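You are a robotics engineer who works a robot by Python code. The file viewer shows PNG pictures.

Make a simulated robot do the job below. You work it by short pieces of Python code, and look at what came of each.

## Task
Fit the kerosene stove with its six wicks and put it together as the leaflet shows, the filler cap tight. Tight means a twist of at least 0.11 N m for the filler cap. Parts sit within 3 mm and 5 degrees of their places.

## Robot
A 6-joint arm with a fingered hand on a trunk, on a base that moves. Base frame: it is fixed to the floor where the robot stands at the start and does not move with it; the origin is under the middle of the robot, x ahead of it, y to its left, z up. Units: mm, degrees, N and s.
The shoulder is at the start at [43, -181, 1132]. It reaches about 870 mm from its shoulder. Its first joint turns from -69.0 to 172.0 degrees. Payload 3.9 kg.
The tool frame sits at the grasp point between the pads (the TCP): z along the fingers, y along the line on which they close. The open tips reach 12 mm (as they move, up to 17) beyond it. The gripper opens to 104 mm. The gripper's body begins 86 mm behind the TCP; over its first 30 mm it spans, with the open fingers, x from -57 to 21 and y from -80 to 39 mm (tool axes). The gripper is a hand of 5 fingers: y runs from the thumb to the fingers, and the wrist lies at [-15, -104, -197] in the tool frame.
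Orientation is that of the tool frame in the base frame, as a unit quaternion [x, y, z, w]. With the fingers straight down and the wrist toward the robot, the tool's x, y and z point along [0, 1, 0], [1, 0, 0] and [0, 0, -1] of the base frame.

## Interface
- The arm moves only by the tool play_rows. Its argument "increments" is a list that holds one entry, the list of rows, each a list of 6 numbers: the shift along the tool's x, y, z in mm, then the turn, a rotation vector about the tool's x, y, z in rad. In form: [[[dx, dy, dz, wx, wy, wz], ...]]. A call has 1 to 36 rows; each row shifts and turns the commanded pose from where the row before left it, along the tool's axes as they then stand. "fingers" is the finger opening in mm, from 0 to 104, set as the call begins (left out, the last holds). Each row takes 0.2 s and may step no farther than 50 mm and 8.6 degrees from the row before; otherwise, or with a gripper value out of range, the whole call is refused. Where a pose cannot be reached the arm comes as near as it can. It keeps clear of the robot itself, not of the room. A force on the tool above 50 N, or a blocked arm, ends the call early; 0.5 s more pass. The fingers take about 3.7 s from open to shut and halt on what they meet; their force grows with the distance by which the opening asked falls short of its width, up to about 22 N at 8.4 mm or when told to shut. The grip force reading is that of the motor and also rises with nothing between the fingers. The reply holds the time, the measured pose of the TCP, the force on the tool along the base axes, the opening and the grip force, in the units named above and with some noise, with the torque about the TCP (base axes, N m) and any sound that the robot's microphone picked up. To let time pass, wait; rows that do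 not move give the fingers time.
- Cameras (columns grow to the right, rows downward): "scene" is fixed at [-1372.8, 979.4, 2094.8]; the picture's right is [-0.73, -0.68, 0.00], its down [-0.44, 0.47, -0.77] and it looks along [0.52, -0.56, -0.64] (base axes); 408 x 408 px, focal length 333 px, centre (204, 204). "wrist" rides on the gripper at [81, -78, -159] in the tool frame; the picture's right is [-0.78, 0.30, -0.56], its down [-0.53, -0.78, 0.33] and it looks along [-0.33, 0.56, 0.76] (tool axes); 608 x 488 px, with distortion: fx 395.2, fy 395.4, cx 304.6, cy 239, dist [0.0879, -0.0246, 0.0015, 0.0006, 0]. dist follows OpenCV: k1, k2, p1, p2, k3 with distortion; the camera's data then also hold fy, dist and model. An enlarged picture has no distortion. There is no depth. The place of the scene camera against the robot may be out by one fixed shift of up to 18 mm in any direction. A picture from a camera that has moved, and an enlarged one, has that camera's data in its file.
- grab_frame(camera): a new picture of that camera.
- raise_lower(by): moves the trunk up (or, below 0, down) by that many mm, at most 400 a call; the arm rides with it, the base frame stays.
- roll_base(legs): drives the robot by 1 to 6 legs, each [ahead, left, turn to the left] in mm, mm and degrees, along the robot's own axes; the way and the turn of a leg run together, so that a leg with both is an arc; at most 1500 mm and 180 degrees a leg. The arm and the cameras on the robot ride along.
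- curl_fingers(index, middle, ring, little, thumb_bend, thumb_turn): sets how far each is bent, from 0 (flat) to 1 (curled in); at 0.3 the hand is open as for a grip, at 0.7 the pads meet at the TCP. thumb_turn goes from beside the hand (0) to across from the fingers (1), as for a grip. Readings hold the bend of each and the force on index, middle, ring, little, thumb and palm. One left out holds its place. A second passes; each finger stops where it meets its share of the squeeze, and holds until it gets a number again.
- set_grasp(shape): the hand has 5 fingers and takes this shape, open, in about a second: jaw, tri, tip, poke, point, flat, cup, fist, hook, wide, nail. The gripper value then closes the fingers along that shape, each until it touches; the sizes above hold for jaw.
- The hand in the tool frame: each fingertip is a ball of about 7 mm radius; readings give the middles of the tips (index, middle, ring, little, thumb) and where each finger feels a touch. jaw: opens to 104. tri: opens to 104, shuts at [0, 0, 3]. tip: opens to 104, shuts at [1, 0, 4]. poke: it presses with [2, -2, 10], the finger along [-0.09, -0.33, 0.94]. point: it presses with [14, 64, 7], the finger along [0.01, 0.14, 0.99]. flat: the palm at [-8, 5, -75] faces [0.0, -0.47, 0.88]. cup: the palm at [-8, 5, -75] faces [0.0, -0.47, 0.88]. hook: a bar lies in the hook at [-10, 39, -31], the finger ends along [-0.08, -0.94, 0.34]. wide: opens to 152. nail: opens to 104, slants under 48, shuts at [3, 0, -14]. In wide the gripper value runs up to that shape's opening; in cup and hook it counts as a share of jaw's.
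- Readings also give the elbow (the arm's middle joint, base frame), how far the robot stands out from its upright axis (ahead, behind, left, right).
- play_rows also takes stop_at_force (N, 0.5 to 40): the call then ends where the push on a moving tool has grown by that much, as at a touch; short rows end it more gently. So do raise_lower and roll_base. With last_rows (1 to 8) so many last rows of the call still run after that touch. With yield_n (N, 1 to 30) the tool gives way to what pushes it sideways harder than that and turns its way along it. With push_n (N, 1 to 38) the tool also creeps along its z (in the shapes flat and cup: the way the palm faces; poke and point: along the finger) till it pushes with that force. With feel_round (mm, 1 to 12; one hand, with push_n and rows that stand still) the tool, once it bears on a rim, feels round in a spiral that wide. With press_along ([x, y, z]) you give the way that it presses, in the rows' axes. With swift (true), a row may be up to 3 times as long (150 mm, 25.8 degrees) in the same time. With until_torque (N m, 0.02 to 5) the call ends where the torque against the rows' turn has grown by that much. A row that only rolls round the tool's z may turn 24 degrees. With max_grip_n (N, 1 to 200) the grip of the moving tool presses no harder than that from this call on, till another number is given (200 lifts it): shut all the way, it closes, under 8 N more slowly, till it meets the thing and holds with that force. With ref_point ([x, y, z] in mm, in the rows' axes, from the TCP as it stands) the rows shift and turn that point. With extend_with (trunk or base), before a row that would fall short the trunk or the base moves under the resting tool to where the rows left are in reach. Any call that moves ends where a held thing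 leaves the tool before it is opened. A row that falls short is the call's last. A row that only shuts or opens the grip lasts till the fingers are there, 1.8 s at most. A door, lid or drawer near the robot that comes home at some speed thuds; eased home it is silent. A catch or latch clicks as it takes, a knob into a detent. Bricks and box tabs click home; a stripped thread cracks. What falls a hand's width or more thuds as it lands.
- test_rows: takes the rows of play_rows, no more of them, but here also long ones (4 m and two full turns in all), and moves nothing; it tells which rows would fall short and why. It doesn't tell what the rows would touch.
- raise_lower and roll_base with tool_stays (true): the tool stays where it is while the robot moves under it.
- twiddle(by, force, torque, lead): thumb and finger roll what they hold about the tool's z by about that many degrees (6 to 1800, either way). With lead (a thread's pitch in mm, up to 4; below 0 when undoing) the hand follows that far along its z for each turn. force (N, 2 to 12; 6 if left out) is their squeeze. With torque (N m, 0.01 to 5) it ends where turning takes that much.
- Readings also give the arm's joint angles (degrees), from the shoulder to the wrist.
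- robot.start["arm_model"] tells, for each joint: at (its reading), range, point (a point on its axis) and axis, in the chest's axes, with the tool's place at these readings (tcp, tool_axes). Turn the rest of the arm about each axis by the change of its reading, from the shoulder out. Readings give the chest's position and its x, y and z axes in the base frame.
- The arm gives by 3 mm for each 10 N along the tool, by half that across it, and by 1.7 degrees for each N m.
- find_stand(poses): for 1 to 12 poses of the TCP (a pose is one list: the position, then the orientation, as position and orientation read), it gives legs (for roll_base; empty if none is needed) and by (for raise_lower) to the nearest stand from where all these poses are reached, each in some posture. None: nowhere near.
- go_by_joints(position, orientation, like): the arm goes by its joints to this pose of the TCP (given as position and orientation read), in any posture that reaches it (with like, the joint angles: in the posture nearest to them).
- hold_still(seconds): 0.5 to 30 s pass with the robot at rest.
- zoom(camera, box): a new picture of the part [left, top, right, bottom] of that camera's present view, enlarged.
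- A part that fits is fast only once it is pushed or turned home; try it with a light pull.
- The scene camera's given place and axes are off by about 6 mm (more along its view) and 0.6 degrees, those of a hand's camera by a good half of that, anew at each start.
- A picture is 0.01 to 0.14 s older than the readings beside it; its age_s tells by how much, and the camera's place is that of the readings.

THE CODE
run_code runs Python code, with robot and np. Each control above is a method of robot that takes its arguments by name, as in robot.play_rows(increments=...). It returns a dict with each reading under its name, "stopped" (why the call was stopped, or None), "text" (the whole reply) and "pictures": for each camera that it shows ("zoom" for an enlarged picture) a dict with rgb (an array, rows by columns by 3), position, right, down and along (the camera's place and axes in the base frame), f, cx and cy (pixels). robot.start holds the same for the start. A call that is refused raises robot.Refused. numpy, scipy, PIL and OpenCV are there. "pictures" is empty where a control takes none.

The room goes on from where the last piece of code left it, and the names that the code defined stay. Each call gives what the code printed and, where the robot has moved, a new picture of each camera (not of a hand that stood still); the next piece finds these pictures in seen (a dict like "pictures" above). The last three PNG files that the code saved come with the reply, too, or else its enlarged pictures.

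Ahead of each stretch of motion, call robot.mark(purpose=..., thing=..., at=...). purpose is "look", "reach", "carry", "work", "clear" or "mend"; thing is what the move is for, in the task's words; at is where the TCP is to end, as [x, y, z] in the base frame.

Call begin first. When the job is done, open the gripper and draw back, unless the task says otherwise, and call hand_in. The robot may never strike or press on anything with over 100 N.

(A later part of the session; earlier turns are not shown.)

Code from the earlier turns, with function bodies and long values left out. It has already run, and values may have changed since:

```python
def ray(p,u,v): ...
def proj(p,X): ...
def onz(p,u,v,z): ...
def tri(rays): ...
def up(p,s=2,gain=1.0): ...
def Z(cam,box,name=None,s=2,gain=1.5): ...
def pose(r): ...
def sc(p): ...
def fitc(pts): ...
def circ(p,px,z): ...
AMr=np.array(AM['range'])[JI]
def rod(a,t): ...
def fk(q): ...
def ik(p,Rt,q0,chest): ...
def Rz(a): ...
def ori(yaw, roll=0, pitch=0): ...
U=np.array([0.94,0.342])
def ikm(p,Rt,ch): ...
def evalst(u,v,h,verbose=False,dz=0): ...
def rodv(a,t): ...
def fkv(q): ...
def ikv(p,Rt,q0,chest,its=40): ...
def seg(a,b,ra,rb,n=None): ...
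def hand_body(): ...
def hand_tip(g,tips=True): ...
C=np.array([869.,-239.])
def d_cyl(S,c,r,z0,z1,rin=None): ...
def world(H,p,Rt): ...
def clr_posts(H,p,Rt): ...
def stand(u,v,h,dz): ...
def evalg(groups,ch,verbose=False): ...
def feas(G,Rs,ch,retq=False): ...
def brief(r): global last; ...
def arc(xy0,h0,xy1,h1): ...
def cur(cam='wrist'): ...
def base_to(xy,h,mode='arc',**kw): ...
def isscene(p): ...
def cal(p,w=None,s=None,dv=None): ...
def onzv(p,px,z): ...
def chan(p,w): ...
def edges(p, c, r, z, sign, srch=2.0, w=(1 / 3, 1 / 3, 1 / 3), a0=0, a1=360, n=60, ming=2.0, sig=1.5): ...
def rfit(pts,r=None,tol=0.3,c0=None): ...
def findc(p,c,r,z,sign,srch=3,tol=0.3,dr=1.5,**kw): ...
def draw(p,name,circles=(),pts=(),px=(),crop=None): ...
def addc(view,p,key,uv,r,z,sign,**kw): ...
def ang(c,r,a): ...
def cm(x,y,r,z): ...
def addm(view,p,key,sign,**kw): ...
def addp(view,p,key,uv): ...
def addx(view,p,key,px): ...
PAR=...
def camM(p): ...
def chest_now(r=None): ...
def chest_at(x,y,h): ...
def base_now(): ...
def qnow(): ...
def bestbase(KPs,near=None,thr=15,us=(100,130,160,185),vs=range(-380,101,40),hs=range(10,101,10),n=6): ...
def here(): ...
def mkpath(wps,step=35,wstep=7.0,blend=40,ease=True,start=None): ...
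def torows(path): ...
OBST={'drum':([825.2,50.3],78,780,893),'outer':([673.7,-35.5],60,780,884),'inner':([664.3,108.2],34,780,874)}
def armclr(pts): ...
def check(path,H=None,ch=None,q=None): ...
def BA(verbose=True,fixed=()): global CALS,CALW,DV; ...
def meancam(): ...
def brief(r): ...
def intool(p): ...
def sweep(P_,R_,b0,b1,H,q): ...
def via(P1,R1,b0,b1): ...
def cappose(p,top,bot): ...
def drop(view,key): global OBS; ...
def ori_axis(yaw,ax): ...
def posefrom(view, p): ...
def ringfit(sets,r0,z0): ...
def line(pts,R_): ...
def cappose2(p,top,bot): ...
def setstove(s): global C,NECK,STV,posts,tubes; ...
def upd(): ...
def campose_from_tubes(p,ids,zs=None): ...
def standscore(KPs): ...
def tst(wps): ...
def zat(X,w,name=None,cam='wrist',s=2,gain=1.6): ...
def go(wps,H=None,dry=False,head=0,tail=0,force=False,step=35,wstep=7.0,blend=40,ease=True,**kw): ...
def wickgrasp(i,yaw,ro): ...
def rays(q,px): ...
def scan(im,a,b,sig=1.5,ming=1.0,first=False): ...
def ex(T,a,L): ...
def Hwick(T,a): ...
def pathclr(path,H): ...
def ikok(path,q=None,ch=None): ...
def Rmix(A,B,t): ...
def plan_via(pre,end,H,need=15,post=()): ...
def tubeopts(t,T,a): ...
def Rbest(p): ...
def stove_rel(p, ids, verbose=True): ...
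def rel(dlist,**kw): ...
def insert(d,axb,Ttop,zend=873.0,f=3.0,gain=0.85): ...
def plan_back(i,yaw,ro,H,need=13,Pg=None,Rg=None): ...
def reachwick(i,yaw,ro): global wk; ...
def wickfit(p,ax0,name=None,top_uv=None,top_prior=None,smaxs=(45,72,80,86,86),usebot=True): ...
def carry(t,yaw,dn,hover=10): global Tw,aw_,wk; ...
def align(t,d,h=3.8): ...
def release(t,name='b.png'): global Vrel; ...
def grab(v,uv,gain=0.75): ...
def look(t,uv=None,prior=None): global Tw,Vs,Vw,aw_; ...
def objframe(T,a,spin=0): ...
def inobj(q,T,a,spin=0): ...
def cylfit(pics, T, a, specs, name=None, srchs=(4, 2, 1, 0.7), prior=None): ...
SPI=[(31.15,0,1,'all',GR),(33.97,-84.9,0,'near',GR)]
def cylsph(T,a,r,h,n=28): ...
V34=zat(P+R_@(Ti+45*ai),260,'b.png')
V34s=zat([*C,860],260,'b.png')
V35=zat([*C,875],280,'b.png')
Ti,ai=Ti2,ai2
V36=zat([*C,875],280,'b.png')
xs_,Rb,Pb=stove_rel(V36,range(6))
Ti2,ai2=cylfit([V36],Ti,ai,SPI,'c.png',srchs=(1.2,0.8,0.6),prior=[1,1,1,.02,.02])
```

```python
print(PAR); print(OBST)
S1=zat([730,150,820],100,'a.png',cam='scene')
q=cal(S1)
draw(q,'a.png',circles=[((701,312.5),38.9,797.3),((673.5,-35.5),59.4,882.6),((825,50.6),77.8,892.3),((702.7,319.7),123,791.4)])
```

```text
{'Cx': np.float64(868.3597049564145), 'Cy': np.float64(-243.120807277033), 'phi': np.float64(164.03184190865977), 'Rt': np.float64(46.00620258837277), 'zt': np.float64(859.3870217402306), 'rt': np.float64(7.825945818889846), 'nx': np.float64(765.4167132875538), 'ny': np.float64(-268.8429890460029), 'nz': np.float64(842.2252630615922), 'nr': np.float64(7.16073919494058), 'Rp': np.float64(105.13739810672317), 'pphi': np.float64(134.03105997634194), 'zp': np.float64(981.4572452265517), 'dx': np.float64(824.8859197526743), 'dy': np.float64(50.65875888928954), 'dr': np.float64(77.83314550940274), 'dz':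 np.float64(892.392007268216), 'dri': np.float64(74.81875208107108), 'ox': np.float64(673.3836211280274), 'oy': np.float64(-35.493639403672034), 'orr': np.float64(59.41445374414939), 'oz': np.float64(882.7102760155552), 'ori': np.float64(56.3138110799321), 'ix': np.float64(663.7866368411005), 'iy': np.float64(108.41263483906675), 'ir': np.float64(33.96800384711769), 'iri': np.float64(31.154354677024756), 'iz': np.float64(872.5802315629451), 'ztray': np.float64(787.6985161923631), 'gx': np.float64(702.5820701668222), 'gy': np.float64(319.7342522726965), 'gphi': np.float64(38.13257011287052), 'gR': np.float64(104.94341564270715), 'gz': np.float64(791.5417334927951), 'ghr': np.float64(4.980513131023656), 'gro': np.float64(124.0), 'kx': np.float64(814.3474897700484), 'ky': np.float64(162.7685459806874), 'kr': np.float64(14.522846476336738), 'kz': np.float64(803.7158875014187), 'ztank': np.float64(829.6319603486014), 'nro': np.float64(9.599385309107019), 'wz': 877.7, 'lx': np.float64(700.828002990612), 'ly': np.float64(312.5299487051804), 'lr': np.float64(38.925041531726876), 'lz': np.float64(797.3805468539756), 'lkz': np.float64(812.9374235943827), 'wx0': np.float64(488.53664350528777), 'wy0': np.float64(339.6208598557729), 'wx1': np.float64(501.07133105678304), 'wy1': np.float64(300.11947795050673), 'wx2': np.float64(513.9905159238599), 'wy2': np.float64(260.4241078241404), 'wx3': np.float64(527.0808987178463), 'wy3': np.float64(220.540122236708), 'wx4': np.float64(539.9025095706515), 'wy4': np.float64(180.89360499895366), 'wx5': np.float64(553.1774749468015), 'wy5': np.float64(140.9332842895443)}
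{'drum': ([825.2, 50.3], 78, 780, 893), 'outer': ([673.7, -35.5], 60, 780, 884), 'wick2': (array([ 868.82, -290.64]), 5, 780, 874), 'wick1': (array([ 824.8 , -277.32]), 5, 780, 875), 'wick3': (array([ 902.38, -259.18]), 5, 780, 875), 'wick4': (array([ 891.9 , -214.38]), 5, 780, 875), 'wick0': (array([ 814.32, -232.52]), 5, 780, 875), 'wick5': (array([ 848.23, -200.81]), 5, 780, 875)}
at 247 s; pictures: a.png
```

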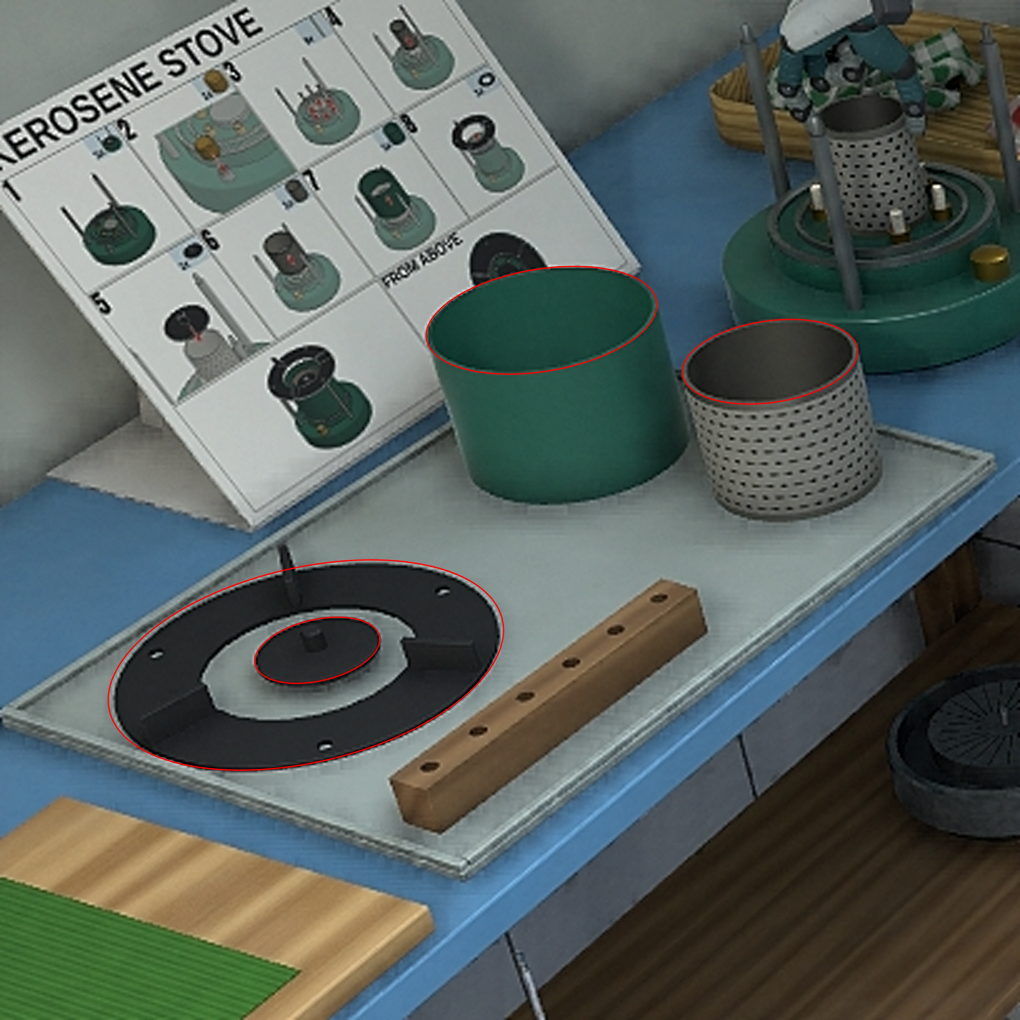

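```python
ch=chest_now();print(ch[0],chest_at(*base_now())[0])
yaws=np.arange(-40,121,10)
def scan(X,ch,roll=0,pitch=0):
    s,Q,SS=feas(np.tile(np.array(X,float),(len(yaws),1)),np.array([ori(y,roll,pitch) for y in yaws]),ch,True)
    body=Q[:,1]+8+0.25*(Q[:,0]-16)
    return np.where(s<0,-1,np.minimum(s,body+3)).round().astype(int)
TG={'lid':[701,312.5,810],'lidup':[701,312.5,930],'fin':[627,260.6,806],'finup':[627,260.6,900],'outer':[673.4,-35.5,878],'drum':[825,50.6,888],'stove':[859,-246,940],'stoveup':[859,-246,1100],'ringpl':[765.5,-267.8,985],'ringup':[765.5,-267.8,1030]}
def table(b):
    ch=chest_at(*b);print('base',b,'u',round(U@np.array(b[:2])));print('%8s'%'',' '.join('%3d'%y for y in yaws))
    for k,X in TG.items(): print('%8s'%k,' '.join('%3d'%v for v in scan(X,ch)))
for b in [base_now(),(160,-60,50),(200,-60,50),(180,-20,55),(200,-20,45),(190,0,35)]: table(tuple(b))
```

```text
[  59.4 -159.  1286.3] [  59.4 -159.  1286.6]
base (np.float64(71.72594950237948), np.float64(-136.48975857826508), np.float64(48.23462579557029)) u 21
         -40 -30 -20 -10   0  10  20  30  40  50  60  70  80  90 100 110 120
     lid  -1  -1  -1  -1  -1  -1  -1  -1  -1  -1  -1  -1  -1  -1  -1  -1  -1
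   lidup  -1  -1  -1  -1  -1  -1  -1  -1  -1  -1  -1  -1  -1  -1  -1  -1  -1
     fin  -1  -1  -1  -1  -1   6   8   8   9  11  13  15   9  -1  -1  -1  -1
   finup  -1  -1  -1   6   5   5   5   6   7   9  11  14  16  19  15  -1  -1
   outer  16  19  20  22  24  26  30  33  37  36  35  34  34  33  31  26  19
    drum  -1  -1  10  17  21  24  25  24  22  18  12  -1  -1  -1  -1  -1  -1
   stove  25  26  25  24  22  20  19  18  17  15  12   4  -1  -1  -1  -1  -1
 stoveup  21  21  19  16  13   9   7   7  10  12  12  10   0  -1  -1  -1  -1
  ringpl  10  -1  -1  -1  -1  -1  -1  -1  -1  -1  -1  -1  -1   7  11  12   5
  ringup  -1  -1  -1  -1  -1  -1  -1  -1  -1  -1  -1  -1  -1  -1  10  12   1
base (160, -60, 50) u 130
         -40 -30 -20 -10   0  10  20  30  40  50  60  70  80  90 100 110 120
     lid  -1  -1  -1   7   6   5   6   7   8  10  12  14  17  19  13  -1  -1
   lidup   6   6   5   4   3   3   4   5   7   9  12  14  17  20  22  24  17
     fin  -1  -3  -4  -5  -6  -5  -5  -4  -2   0   3   6   9  11  14  16  18
   finup  -4  -6  -7  -8  -8  -8  -7  -6  -4  -1   2   5   9  12  15  17  16
   outer   7  12  17  22  22  20  18  17  13   7   1  -1  -1  -1   9  15  19
    drum  20  24  27  30  32  34  37  40  38  37  35  32  30  27  24  20  14
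   stove  -1  -1  -1  -1  -1  -1  -1  -1  -1  -1  -1  -1  -1   8   9   6  -1
 stoveup  -1  -1  -1  -1  -1  -1  -1  -1  -1  -1  -1  -1  -1  -1  -1   5  -1
  ringpl  -1  -1  -1  -1  -1  -1  -1  -1  -1  -1  -1  -1  -1  -1  -1  -1  -1
  ringup  -1  -1  -1  -1  -1  -1  -1  -1  -1  -1  -1  -1  -1  -1  -1  -1  -1
base (200, -60, 50) u 167
         -40 -30 -20 -10   0  10  20  30  40  50  60  70  80  90 100 110 120
     lid  -1  -1   3   1   0   0   0   1   2   4   6   9  12  14  17  19   9
   lidup   3   1  -1  -2  -2  -2  -2  -1   1   3   6   9  12  14  17  19  20
     fin  -7  -8  -1  -1 -11 -12 -11 -10  -9  -6  -4  -1   3   6   8  11  13
   finup  -1  -1  -1  -1  -1  -1  -1  -1 -12  -9  -6  -2   2   5   8  11  13
   outer   7  10  11  13  16  15  13  13  13   7  -1  -1  -1  -1  -1   7  13
    drum  15  19  23  26  28  31  34  37  37  35  34  33  32  31  29  25  18
   stove  -1  -1  -1  -1  -1  -1  -1  -1  -1  -1  -1  -1  -1  -1  -1   7  10
 stoveup  -1  -1  -1  -1  -1  -1  -1  -1  -1  -1  -1  -1  -1  -1  -1  -1  -1
  ringpl  -1  -1  -1  -1  -1  -1  -1  -1  -1  -1  -1  -1  -1  -1  -1  -1  -1
  ringup  -1  -1  -1  -1  -1  -1  -1  -1  -1  -1  -1  -1  -1  -1  -1  -1  -1
base (180, -20, 55) u 162
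         -40 -30 -20 -10   0  10  20  30  40  50  60  70  80  90 100 110 120
     lid   9   7   6   6   6   6   7   8  10  12  15  17  20  23  25  27  22
   lidup   7   6   5   5   5   5   6   8  11  13  16  20  23  25  24  21  17
     fin  -2  -3  -4  -5  -5  -5  -4  -2   0   3   6  10  13  16  19  21  23
   finup  -4  -5  -6  -7  -7  -7  -6  -4  -1   3   7  11  15  19  22  20  16
   outer   2   9  15  14  10  -1  -1  -1  -1  -1  -1  -1  -1  -1  -1  -1  -1
    drum  12  17  22  27  32  30  27  24  22  21  20  20  21  22  22  22  21
   stove  -1  -1  -1  -1  -1  -1  -1  -1  -1  -1  -1  -1  -1  -1  -1   5   5
 stoveup  -1  -1  -1  -1  -1  -1  -1  -1  -1  -1  -1  -1  -1  -1  -1  -1  -1
  ringpl  -1  -1  -1  -1  -1  -1  -1  -1  -1  -1  -1  -1  -1  -1  -1  -1  -1
  ringup  -1  -1  -1  -1  -1  -1  -1  -1  -1  -1  -1  -1  -1  -1  -1  -1  -1
base (200, -20, 45) u 181
         -40 -30 -20 -10   0  10  20  30  40  50  60  70  80  90 100 110 120
     lid  -1  -1  -2  -3  -4  -4  -4  -3  -1   1   3   6   9  11  14  16  16
   lidup  -3  -4  -6  -7  -7  -7  -6  -5  -3  -1   2   5   8  11  14  16  17
     fin  -1  -1  -1  -1  -1  -1  -1  -1 -12 -10  -7  -3   0   3   6   8  10
   finup  -1  -1  -1  -1  -1  -1  -1  -1  -1  -1  -9  -5  -1   2   5   8  10
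   outer   9  10  11  14  16  14  13  13  11   4  -1  -1  -1  -1   1  11  16
    drum  17  21  23  24  27  29  33  36  37  36  35  34  33  31  29  22  15
   stove  -1  -1  -1  -1  -1  -1  -1  -1  -1  -1  -1  -1  -1   4   9  10   9
 stoveup  -1  -1  -1  -1  -1  -1  -1  -1  -1  -1  -1  -1  -1  -1  -1   3  -1
  ringpl  -1  -1  -1  -1  -1  -1  -1  -1  -1  -1  -1  -1  -1  -1  -1  -1  -1
  ringup  -1  -1  -1  -1  -1  -1  -1  -1  -1  -1  -1  -1  -1  -1  -1  -1  -1
base (190, 0, 35) u 179
         -40 -30 -20 -10   0  10  20  30  40  50  60  70  80  90 100 110 120
     lid  -1  -1  -1  -1  -1  -1  -1  -8  -7  -5  -2   0   3   6   8  11  -1
   lidup  -1  -1  -1  -1  -1  -1  -1  -1  -1  -8  -5  -2   1   4   6   9  11
     fin  -1  -1  -1  -1  -1  -1  -1  -1  -1  -1 -12  -9  -6  -3   0   2   4
   finup  -1  -1  -1  -1  -1  -1  -1  -1  -1  -1  -1  -1  -9  -5  -2   0   2
   outer   3   3   5   7  11  15  18  18  17  18  20  22  23  24  26  28  20
    drum  14  14  15  16  18  20  23  26  29  32  35  35  31  26  22  17  13
   stove  23  21  14   7  -1  -1  -1  -1  -1   8  13  15  15  13   9  -1  -1
 stoveup  11  -1  -1  -1  -1  -1  -1  -1  -1  -1  -1   7  12   8  -1  -1  -1
  ringpl  -1  -1  -1  -1  -1  -1  -1  -1  -1  -1  -1  -1  -1  -1  -1   3  11
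  ringup  -1  -1  -1  -1  -1  -1  -1  -1  -1  -1  -1  -1  -1  -1  -1  -1   7
at 247 s; pictures: none, as the robot has not moved
```

```python
def scanB(bases,X,yw,roll=0,pitch=0):
    GG=[];RR=[];Rs=np.array([ori(y,roll,pitch) for y in yw]);G=np.tile(np.array(X,float),(len(yw),1))
    for x,y,h in bases: GG.append((G-[x,y,0])@Rz(h));RR.append(Rz(-h)@Rs)
    s,Q,SS=feas(np.vstack(GG),np.vstack(RR),chest_at(0,0,0),True);body=Q[:,1]+8+0.25*(Q[:,0]-16)
    return np.where(s<0,-1,np.minimum(s,body+3)).reshape(len(bases),-1)
import time;t0=time.time()
bases=[(x,y,h) for x in (60,85,110,135) for y in (-120,-90,-60,-30,0) for h in (35,40,45,50)]
yl=np.arange(30,101,10);ys=np.arange(-30,61,10)
A=np.minimum(scanB(bases,TG['lid'],yl),scanB(bases,TG['lidup'],yl));B=np.minimum(scanB(bases,TG['stove'],ys),scanB(bases,[859,-246,1030],ys))
sc=np.minimum(A.max(1),B.max(1))
for i in np.argsort(-sc)[:12]: print(bases[i],A[i].round(),B[i].round())
print(time.time()-t0)
print(AMr)
```

```text
(60, 0, 45) [16. 17. 16. 11. -1. -1. -1. -1.] [15. 11.  6. -1. -1.  4.  8.  6. -1. -1.]
(110, 0, 40) [ 5.  7.  9. 11. 14. 12. -1. -1.] [16. 10. -1. -1. -1. -1. -1.  7. 10.  9.]
(85, 0, 40) [ 8. 10. 12. 14.  5. -1. -1. -1.] [19. 17. 15. 12. 11. 11. 12. 12.  7. -1.]
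(85, -30, 45) [12. 14. 16. 12.  0. -1. -1. -1.] [13.  4. -1. -1. -1. -1. -1.  3.  8.  5.]
(135, -30, 40) [ 1.  2.  4.  7. 10. 12. -1. -1.] [15.  5. -1. -1. -1. -1. -1. -1.  2. 10.]
(110, -60, 45) [ 8. 10. 12. 10. -1. -1. -1. -1.] [11. -1. -1. -1. -1. -1. -1. -1. -1.  8.]
(110, -30, 40) [ 4.  6.  8. 10.  6. -1. -1. -1.] [21. 17. 12.  6. -1. -1.  5. 10. 12. 12.]
(110, 0, 35) [ 1.  2.  5.  7.  9. -1. -1. -1.] [25. 23. 21. 19. 17. 16. 16. 16. 13.  5.]
(135, 0, 35) [-3. -1.  1.  4.  6.  9. -1. -1.] [23. 20. 16. 11.  9.  8. 10. 13. 14. 14.]
(135, 0, 40) [ 1.  3.  5.  8. 11. 13. 15. -1.] [ 1. -1. -1. -1. -1. -1. -1. -1. -1.  8.]
(135, -90, 45) [ 3.  6.  8.  4. -1. -1. -1. -1.] [11. -1. -1. -1. -1. -1. -1. -1. -1. -1.]
(85, 0, 45) [13. 15. 17. 19. 17.  9. -1. -1.] [ 3. -1. -1. -1. -1. -1. -1.  1.  7. -1.]
1.4004371166229248
[[ -66.  170.]
 [ -23.  147.]
 [   2.  144.]
 [-164.  164.]
 [-115.  115.]
 [-172.  172.]]
at 247 s; pictures: none, as the robot has not moved
```

```python
TG['stoveup']=[859,-246,1090]
for b in [(85,0,40),(70,20,40),(60,40,38),(40,60,38),(30,80,35)]: table(b)
```

```text
base (85, 0, 40) u 80
         -40 -30 -20 -10   0  10  20  30  40  50  60  70  80  90 100 110 120
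     lid  -1  -1  -1  -1  -1   9   9  10  11  13  14   5  -1  -1  -1  -1  -1
   lidup  -1  -1   7   6   6   6   7   8  10  12  15  17  20  17   2  -1  -1
     fin   1   0  -1  -2  -2  -2  -1   1   3   5   8  11  13  16  18  20  12
   finup  -2  -3  -4  -4  -4  -4  -2  -1   2   5   7  11  13  16  18  20  17
   outer  16  21  25  29  32  32  30  28  27  26  25  25  26  27  27  25  17
    drum  22  27  30  31  33  34  35  33  30  27  22  16   2  -1  -1  -1  -1
   stove  23  23  22  21  19  18  17  15  13   7  -1  -1  -1  -1  -1  -1  -1
 stoveup  19  18  16  13   9   8   8  10  11  10   4  -1  -1  -1  -1  -1  -1
  ringpl  -1  -1  -1  -1  -1  -1  -1  -1  -1  -1  -1   1   9  10   7  -1  -1
  ringup  -1  -1  -1  -1  -1  -1  -1  -1  -1  -1  -1  -1   6   9   7  -1  -1
base (70, 20, 40) u 73
         -40 -30 -20 -10   0  10  20  30  40  50  60  70  80  90 100 110 120
     lid  -1  -1  -1  -1   5  11  11  12  14  16  14   4  -1  -1  -1  -1  -1
   lidup  -1   5   9   8   8   8   9  11  13  15  17  20  23  16  -1  -1  -1
     fin   3   1   1   0   0   1   2   4   6   8  11  14  16  19  21  20  10
   finup   0  -1  -2  -2  -2  -1   1   3   5   8  11  14  17  19  21  20  17
   outer  17  22  26  31  33  30  28  26  25  24  24  24  25  26  26  25  16
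    drum  20  25  28  31  32  33  32  30  27  23  18   9  -1  -1  -1  -1  -1
   stove  21  21  21  20  18  17  15  12   4  -1  -1  -1  -1  -1  -1  -1  -1
 stoveup  19  18  16  13  12  11  11  11   9   1  -1  -1  -1  -1  -1  -1  -1
  ringpl  -1  -1  -1  -1  -1  -1  -1  -1  -1  -1  -1   8   8   3  -1  -1  -1
  ringup  -1  -1  -1  -1  -1  -1  -1  -1  -1  -1  -1   4   8   6  -1  -1  -1
base (60, 40, 38) u 70
         -40 -30 -20 -10   0  10  20  30  40  50  60  70  80  90 100 110 120
     lid  -1  -1  -1  -1   5  11  11  12  14  16  12  -1  -1  -1  -1  -1  -1
   lidup  -1   7   9   8   8   8   9  11  13  15  18  20  21  13  -1  -1  -1
     fin   3   1   1   0   1   1   3   4   7   9  12  14  17  19  21  17   5
   finup   0  -1  -1  -1  -1   0   1   4   6   9  12  15  18  20  22  19  16
   outer  19  23  28  33  34  31  30  28  27  26  26  26  26  26  26  21  13
    drum  16  22  26  28  30  30  29  27  24  19  11  -1  -1  -1  -1  -1  -1
   stove  18  19  19  18  17  14  11  -1  -1  -1  -1  -1  -1  -1  -1  -1  -1
 stoveup  19  19  18  16  15  14  12   9  -1  -1  -1  -1  -1  -1  -1  -1  -1
  ringpl  -1  -1  -1  -1  -1  -1  -1  -1  -1   4   9   8  -1  -1  -1  -1  -1
  ringup  -1  -1  -1  -1  -1  -1  -1  -1  -1  -1   6   8   4  -1  -1  -1  -1
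base (40, 60, 38) u 58
         -40 -30 -20 -10   0  10  20  30  40  50  60  70  80  90 100 110 120
     lid  -1  -1  -1  -1   3  12  14  15  17  14   6  -1  -1  -1  -1  -1  -1
   lidup  -1   8  11  11  11  12  13  14  17  19  21  24  18   7  -1  -1  -1
     fin   5   4   4   4   4   5   6   8  10  13  16  18  21  23  21  13  -1
   finup   3   3   2   2   3   4   6   8  11  13  16  19  22  24  23  20  17
   outer  21  26  30  35  33  31  29  27  26  25  25  25  25  24  23  19  11
    drum   8  16  21  24  25  25  24  21  17   9  -1  -1  -1  -1  -1  -1  -1
   stove   7  11  12  11   8  -1  -1  -1  -1  -1  -1  -1  -1  -1  -1  -1  -1
 stoveup  14  15  15  14  12  10   4  -1  -1  -1  -1  -1  -1  -1  -1  -1  -1
  ringpl   9  -1  -1  -1  -1  -1  -1  -1   6   9   6  -1  -1  -1  -1  -1  -1
  ringup  -1  -1  -1  -1  -1  -1  -1  -1  -1   7   7  -1  -1  -1  -1  -1  -1
base (30, 80, 35) u 56
         -40 -30 -20 -10   0  10  20  30  40  50  60  70  80  90 100 110 120
     lid  -1  -1  -1  -1  -1   8  12  13  12   7  -1  -1  -1  -1  -1  -1  -1
   lidup  -1   3  11  10  10  11  12  14  16  18  21  21  13  -1  -1  -1  -1
     fin   5   4   3   3   4   5   6   8  10  13  16  18  20  23  17   4  -1
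   finup   3   2   2   2   2   4   5   8  10  13  16  19  21  23  23  20  17
   outer  24  28  33  37  36  34  32  31  29  28  27  27  26  24  21  15   9
    drum  -1   8  15  18  20  20  18  14   6  -1  -1  -1  -1  -1  -1  -1  -1
   stove  -1  -1  -1  -1  -1  -1  -1  -1  -1  -1  -1  -1  -1  -1  -1  -1  -1
 stoveup   5   9   9   8   4  -1  -1  -1  -1  -1  -1  -1  -1  -1  -1  -1  -1
  ringpl  18  16  12   9   6   7   9  11  10   4  -1  -1  -1  -1  -1  -1  -1
  ringup  16  12   4  -1  -1  -1   2   8   9   7  -1  -1  -1  -1  -1  -1  -1
at 247 s; pictures: none, as the robot has not moved
```

```python
B1=np.array([72,20,40.]);b0=np.array(last['robot x, y, heading'])
LID=np.array([700.8,312.5])
hov=(np.r_[LID+[-10,-15],915.],ori(50))
pv,Rv=via(*hov,b0,B1);print(pv)
P,R_=here()
H=hand_tip(84)
wps=[(P+[0,0,95],R_),(np.array([740,40,1010.]),Rmix(R_,Rv,0.6)),(pv,Rv)]
path=go(wps,H=H,dry=True,blend=[45,120,0,0])
print(ikok(path),pathclr(path,H).round())
print([round(float(d_cyl(world(H,p,R2),C,34,780,934.5).min()),1) for p,R2 in path[:8]])
q=qnow()
for p,R2 in path[1:]: q=ik(p,R2,q,chest_now())[0]
sweep(pv,Rv,b0,B1,H,q);print(arc(b0[:2],b0[2],B1[:2],B1[2]))
```

```text
[642.26 228.52 915.  ]
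rows 20 margin 19 sing 37 err 0.2 arm (110, 'p1') hand (23.2, 'posts') q [ 41.  -4.  67.   3. -71.  -9.]
9.349476035276773 [ 44.  48.  51.  53.  73.  52.  28.  23.  41.  69. 100. 104.  98.  90.  86.  92. 101. 112. 125. 137. 144.]
[4.6, 8.0, 23.0, 54.8, 77.4, 82.4, 92.6, 110.6]
sweep hand (144.1, 'drum') arm (188, 'outer') end [690.8 297.5 915. ]
[109.77 110.21  -8.3 ]
at 247 s; pictures: scene, wrist
```

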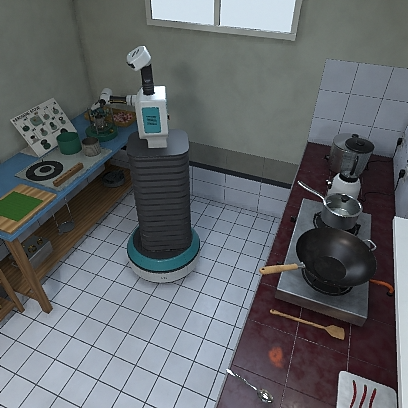

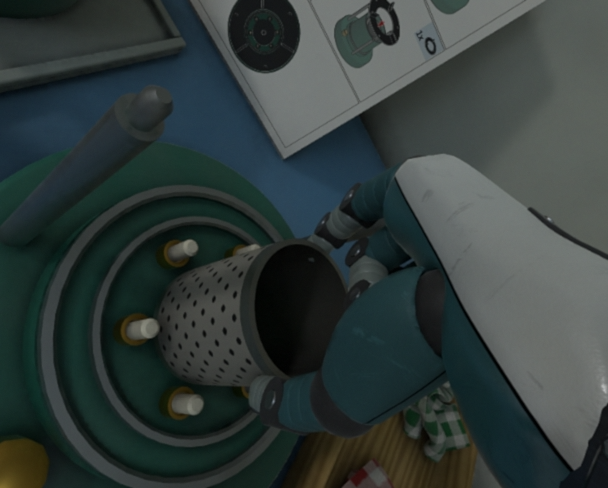

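```python
wps=[(P+[0,0,112],R_),(np.array([745,40,1025.]),Rmix(R_,Rv,0.6)),(pv,Rv)]
path=mkpath(wps,blend=[45,120,0,0]);print(pathclr(path,H).round(),ikok(path))
robot.mark(purpose='clear',thing='inner sleeve',at=[float(x) for x in P])
r=brief(robot.play_rows(increments=[[[0.]*6]*2],fingers=84))
assert r['finger_gap']>78
P,R_=here()
robot.mark(purpose='reach',thing='lid of the inner sleeve',at=[700.8,312.5,810.0])
r=go(wps,H=H,blend=[45,120,0,0])
assert r['stopped'] is None
OBST['inner']=(C.copy(),34,780,934.5)
r=base_to(B1[:2],B1[2])
V37=zat([*LID,800],170,'a.png')
S2=zat([*C,880],60,'b.png',cam='scene')
```

```text
[ 44.  48.  51.  51.  67.  77.  53.  40.  41.  59.  86. 114. 116. 108.  99.  95. 100. 107. 115. 126. 138. 144.] 7.695843233984768
t 248.6 P [ 859.7 -245.   927.8] yaw 40.0 z [ 0.14 -0.16 -0.98] F [0.3, -0.3, -0.4] T [-0.03, 0.0, -0.02] gap 84.6 gf 0.0 ff [0.1, 0.0, 0.0, 0.0, 0.1, 0.1] stop None
    mean force: [-0.1, -0.02, 0.26]
    joints allow a turn about the tool's z of: [120.0, -40.0]
rows 21 margin 19 sing 30 err 0.2 arm (109, 'p1') hand (39.7, 'posts') q [ 41.  -4.  67.   3. -71.  -9.]
t 253.9 P [644.2 228.9 914.6] yaw 58.3 z [-0.  0. -1.] F [0.0, 0.3, -0.1] T [0.0, 0.0, -0.04] gap 84.6 gf 0.0 ff [0.0, 0.1, 0.0, 0.0, 0.0, 0.0] stop None
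    joints allow a turn about the tool's z of: [90.0, -50.0]
t 256.0 P [692.2 297.9 915.4] yaw 49.9 z [-0.  0. -1.] F [0.0, 0.1, -0.2] T [-0.03, -0.02, 0.0] gap 84.6 gf 0.1 ff [0.0, 0.1, 0.0, 0.1, 0.0, 0.0] stop None
leg [109.77 110.21  -8.3 ] base [76.5, 19.8, 40.1]
at 256 s; pictures: scene, wrist, a.png, b.png
```

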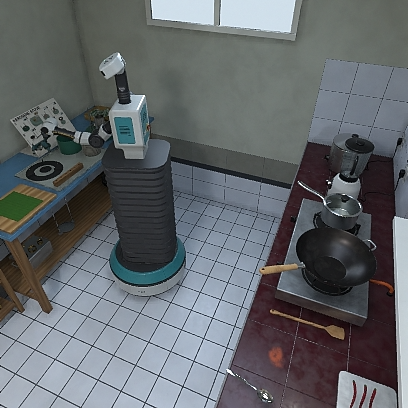

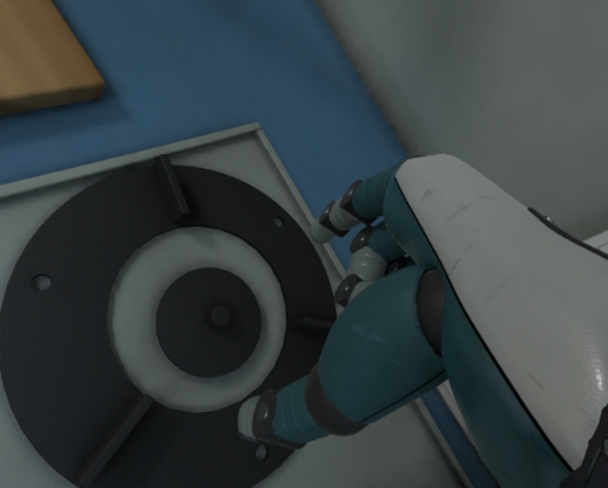

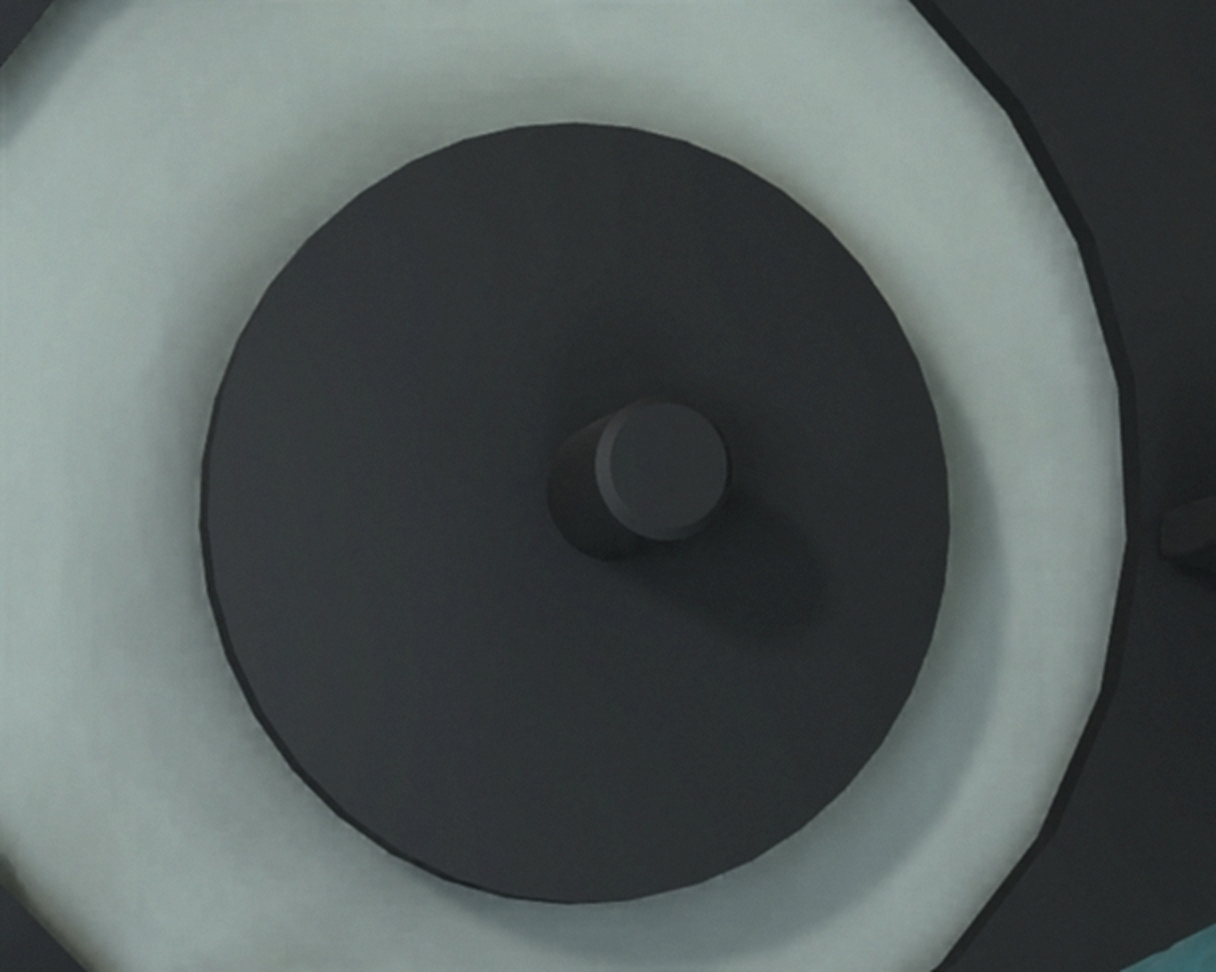

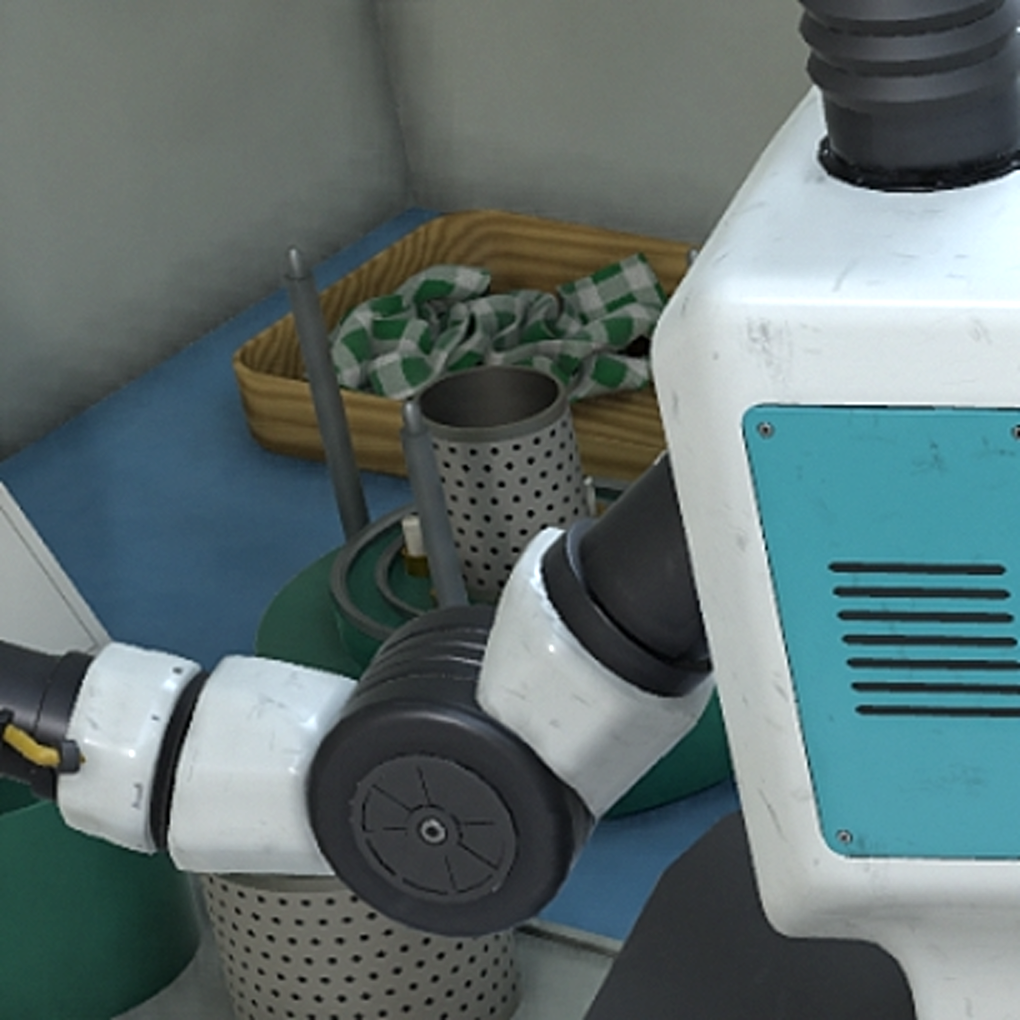

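```python
q=cal(V37)
c,rr,px=findc(q,LID,38.9,797.3,1,srch=4,dr=0.5)
print(c,rr,len(px))
ck,rk,pk=findc(q,c,7,812,0,srch=1.0,dr=0.5,ming=0.5);print(ck,rk,len(pk))
draw(q,'a.png',circles=[(c,rr,797.3),(c,7,812),(c,6,813),(c,7,797.3)],px=px)
GC=np.array([702.6,319.7])
F218=zat([*ang(GC,96,218),800],130,'b.png',gain=3)
F98=zat([*ang(GC,96,98),800],110,'c.png',gain=3)
F338=zat([*ang(GC,96,338),800],110,None,gain=3)
VR1=zat([*GC,800],400,None,gain=2)
```

```text
[701.8  312.03] 39.265405107527336 52
[701.98 312.13] 6.802358483858053 49
at 256 s; pictures: a.png, b.png, c.png
```

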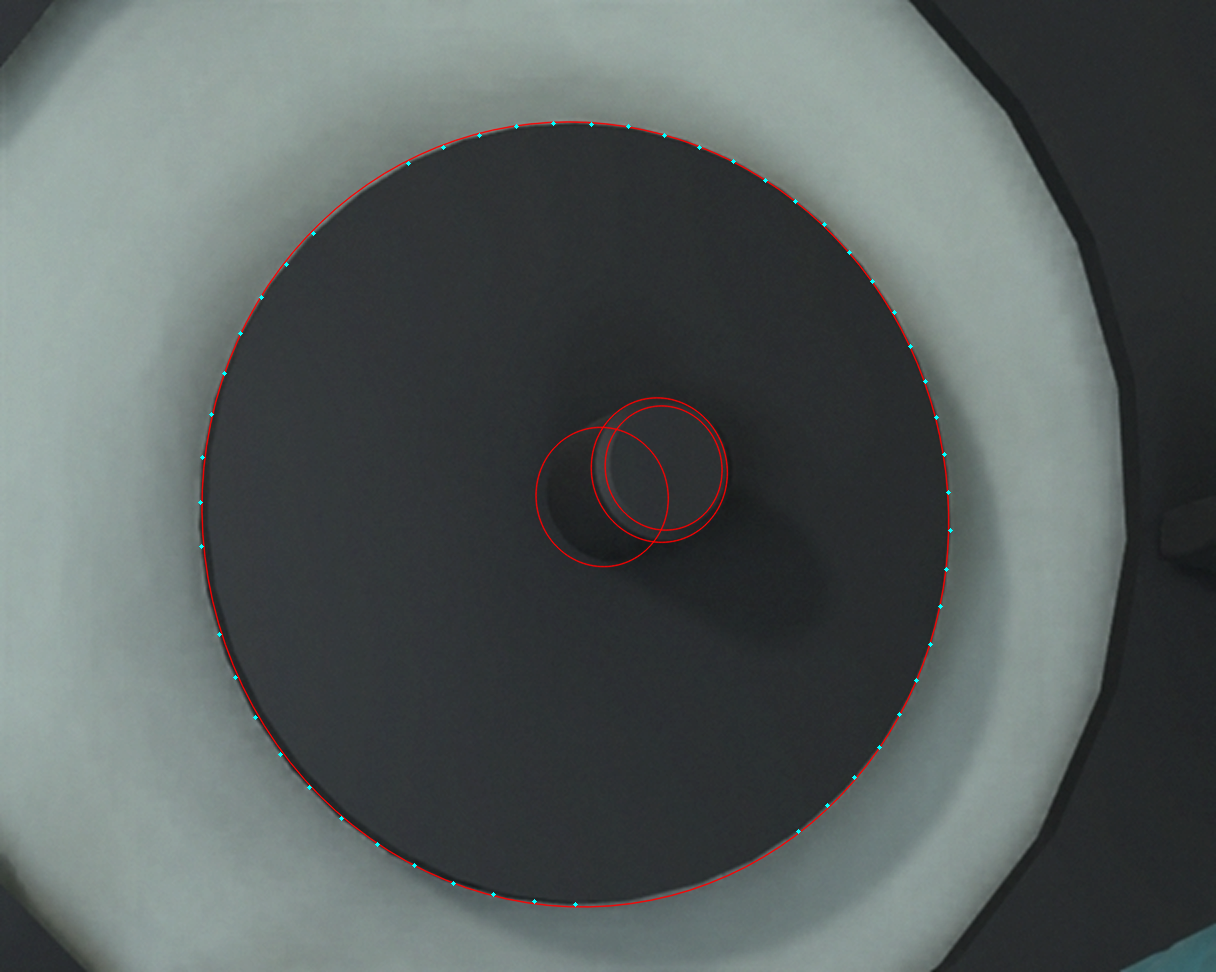

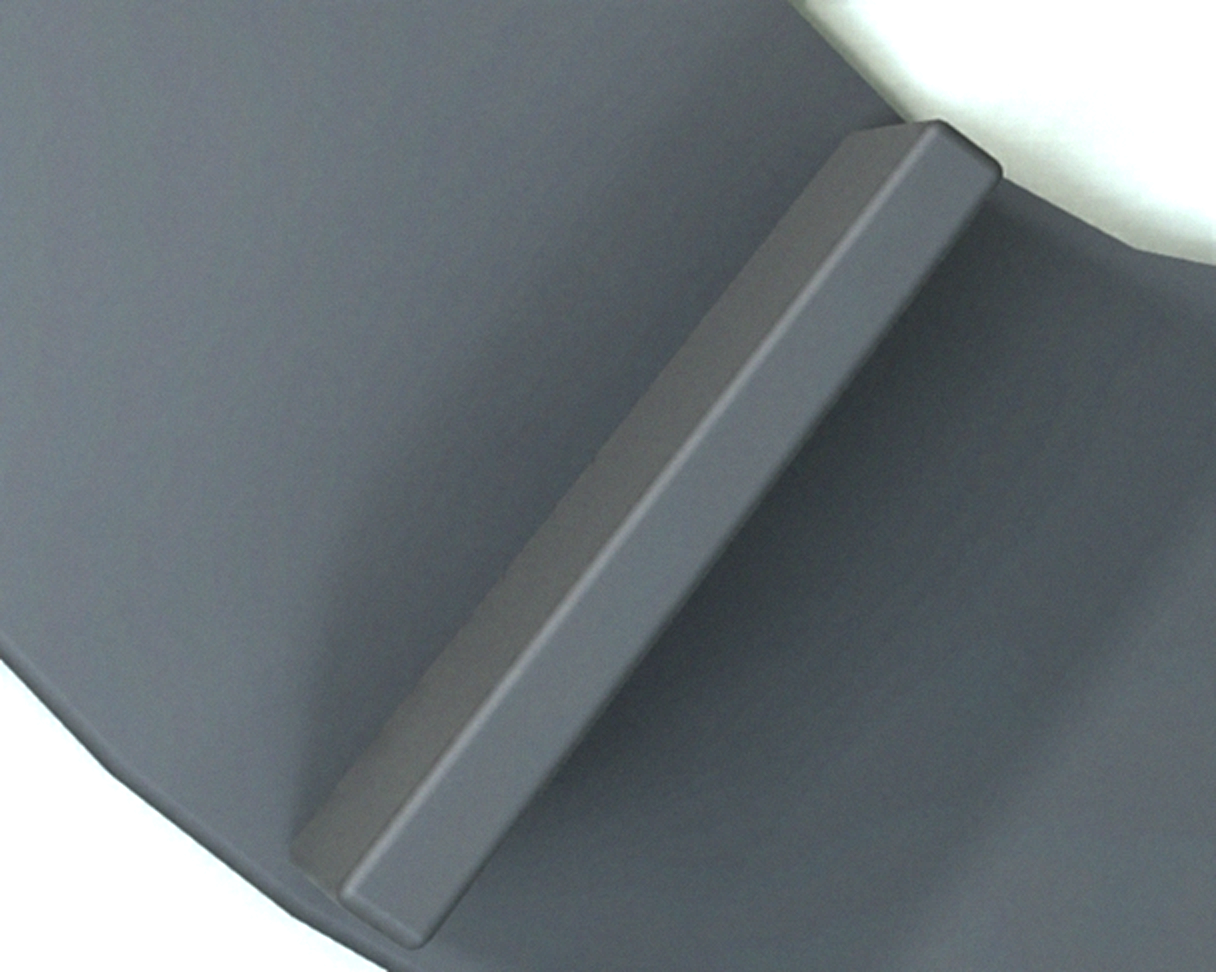

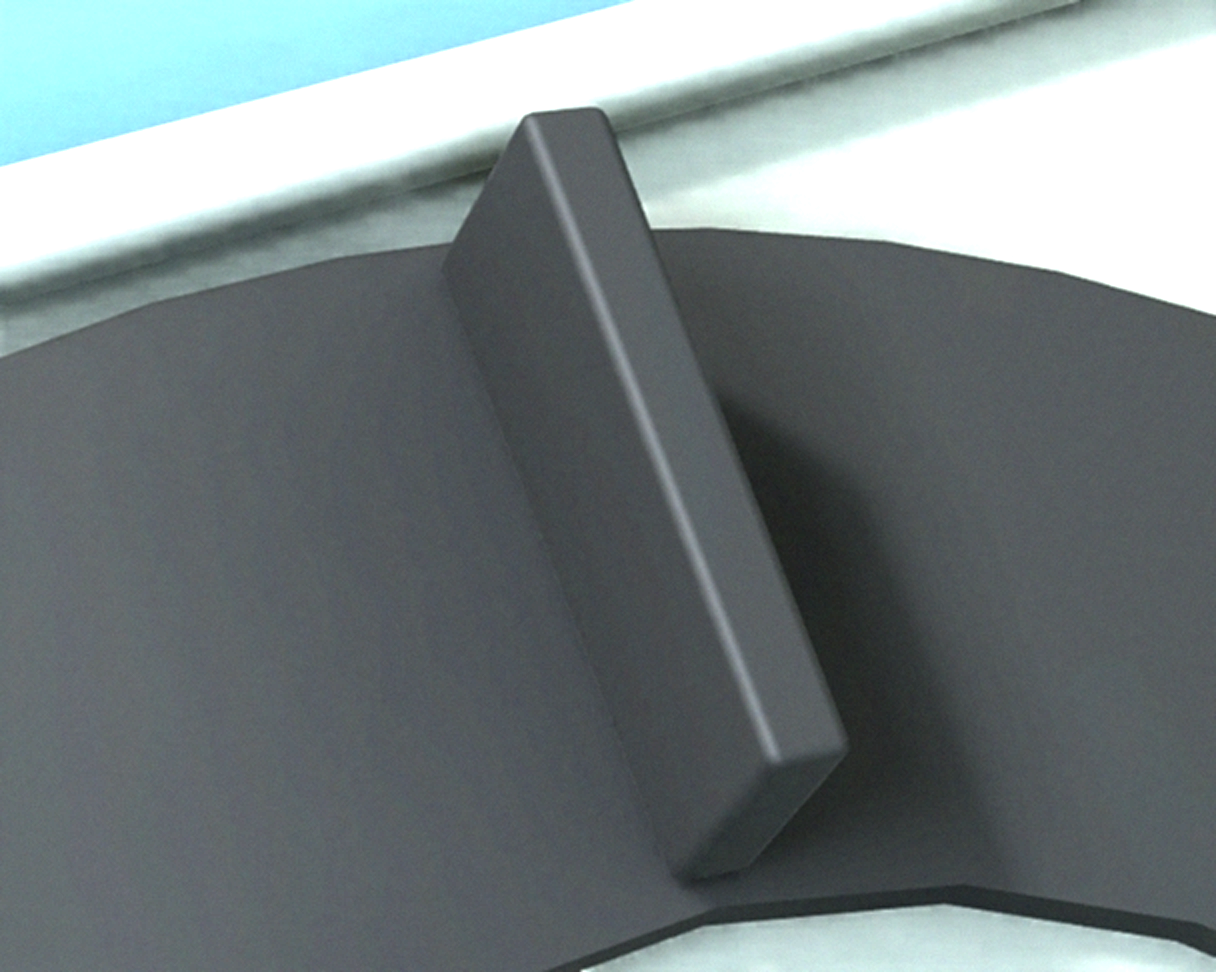

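```python
LID=np.array([702.1,312.1])
r=go([(np.r_[LID,860.],ori(50)),(np.r_[LID,822.],ori(50))],H=hand_tip(84),step=14,blend=25,fingers=34,tail=1)
V38=zat([*LID,800],220,'a.png',gain=2.2)
q=cal(V38)
ck,rk,pk=findc(q,LID,6.8,812,0,srch=1.0,dr=0.3,ming=0.5);print(ck,rk,len(pk))
az=np.degrees(np.arctan2(*(q['position'][:2]-LID)[::-1]))
c,rr,px=findc(q,LID,38.9,797.3,1,srch=3,dr=0.3,a0=az+85,a1=az+275);print(c,rr,len(px))
draw(q,'a.png',circles=[(c,rr,797.3),(c,rr,794.3),(ck,rk,812)],px=np.vstack([px,pk]))
print(r['fingertips'])
```

```text
rows 9 margin 20 sing 68 err 0.2 arm (152, 'drum') hand (150.9, 'drum') q [ 45.  -3.  44.   4. -51. -10.]
t 258.0 P [701.8 312.1 822.6] yaw 49.9 z [-0. -0. -1.] F [-0.2, 0.4, 0.3] T [0.03, 0.01, 0.01] gap 33.1 gf 0.1 ff [0.0, 0.0, 0.0, 0.0, 0.1, 0.0] stop None
    joints allow a turn about the tool's z of: [60.0, -20.0]
[701.45 312.61] 6.910399550129966 47
[701.41 312.47] 39.02738852819655 34
[[0.6, 24.1, 3.9], [-9.9, -2.9, -47.4], [-25.3, -7.7, -55.3], [-35.8, -7.3, -61.3], [0.0, -24.5, 2.9]]
at 258 s; pictures: scene, wrist, a.png
```

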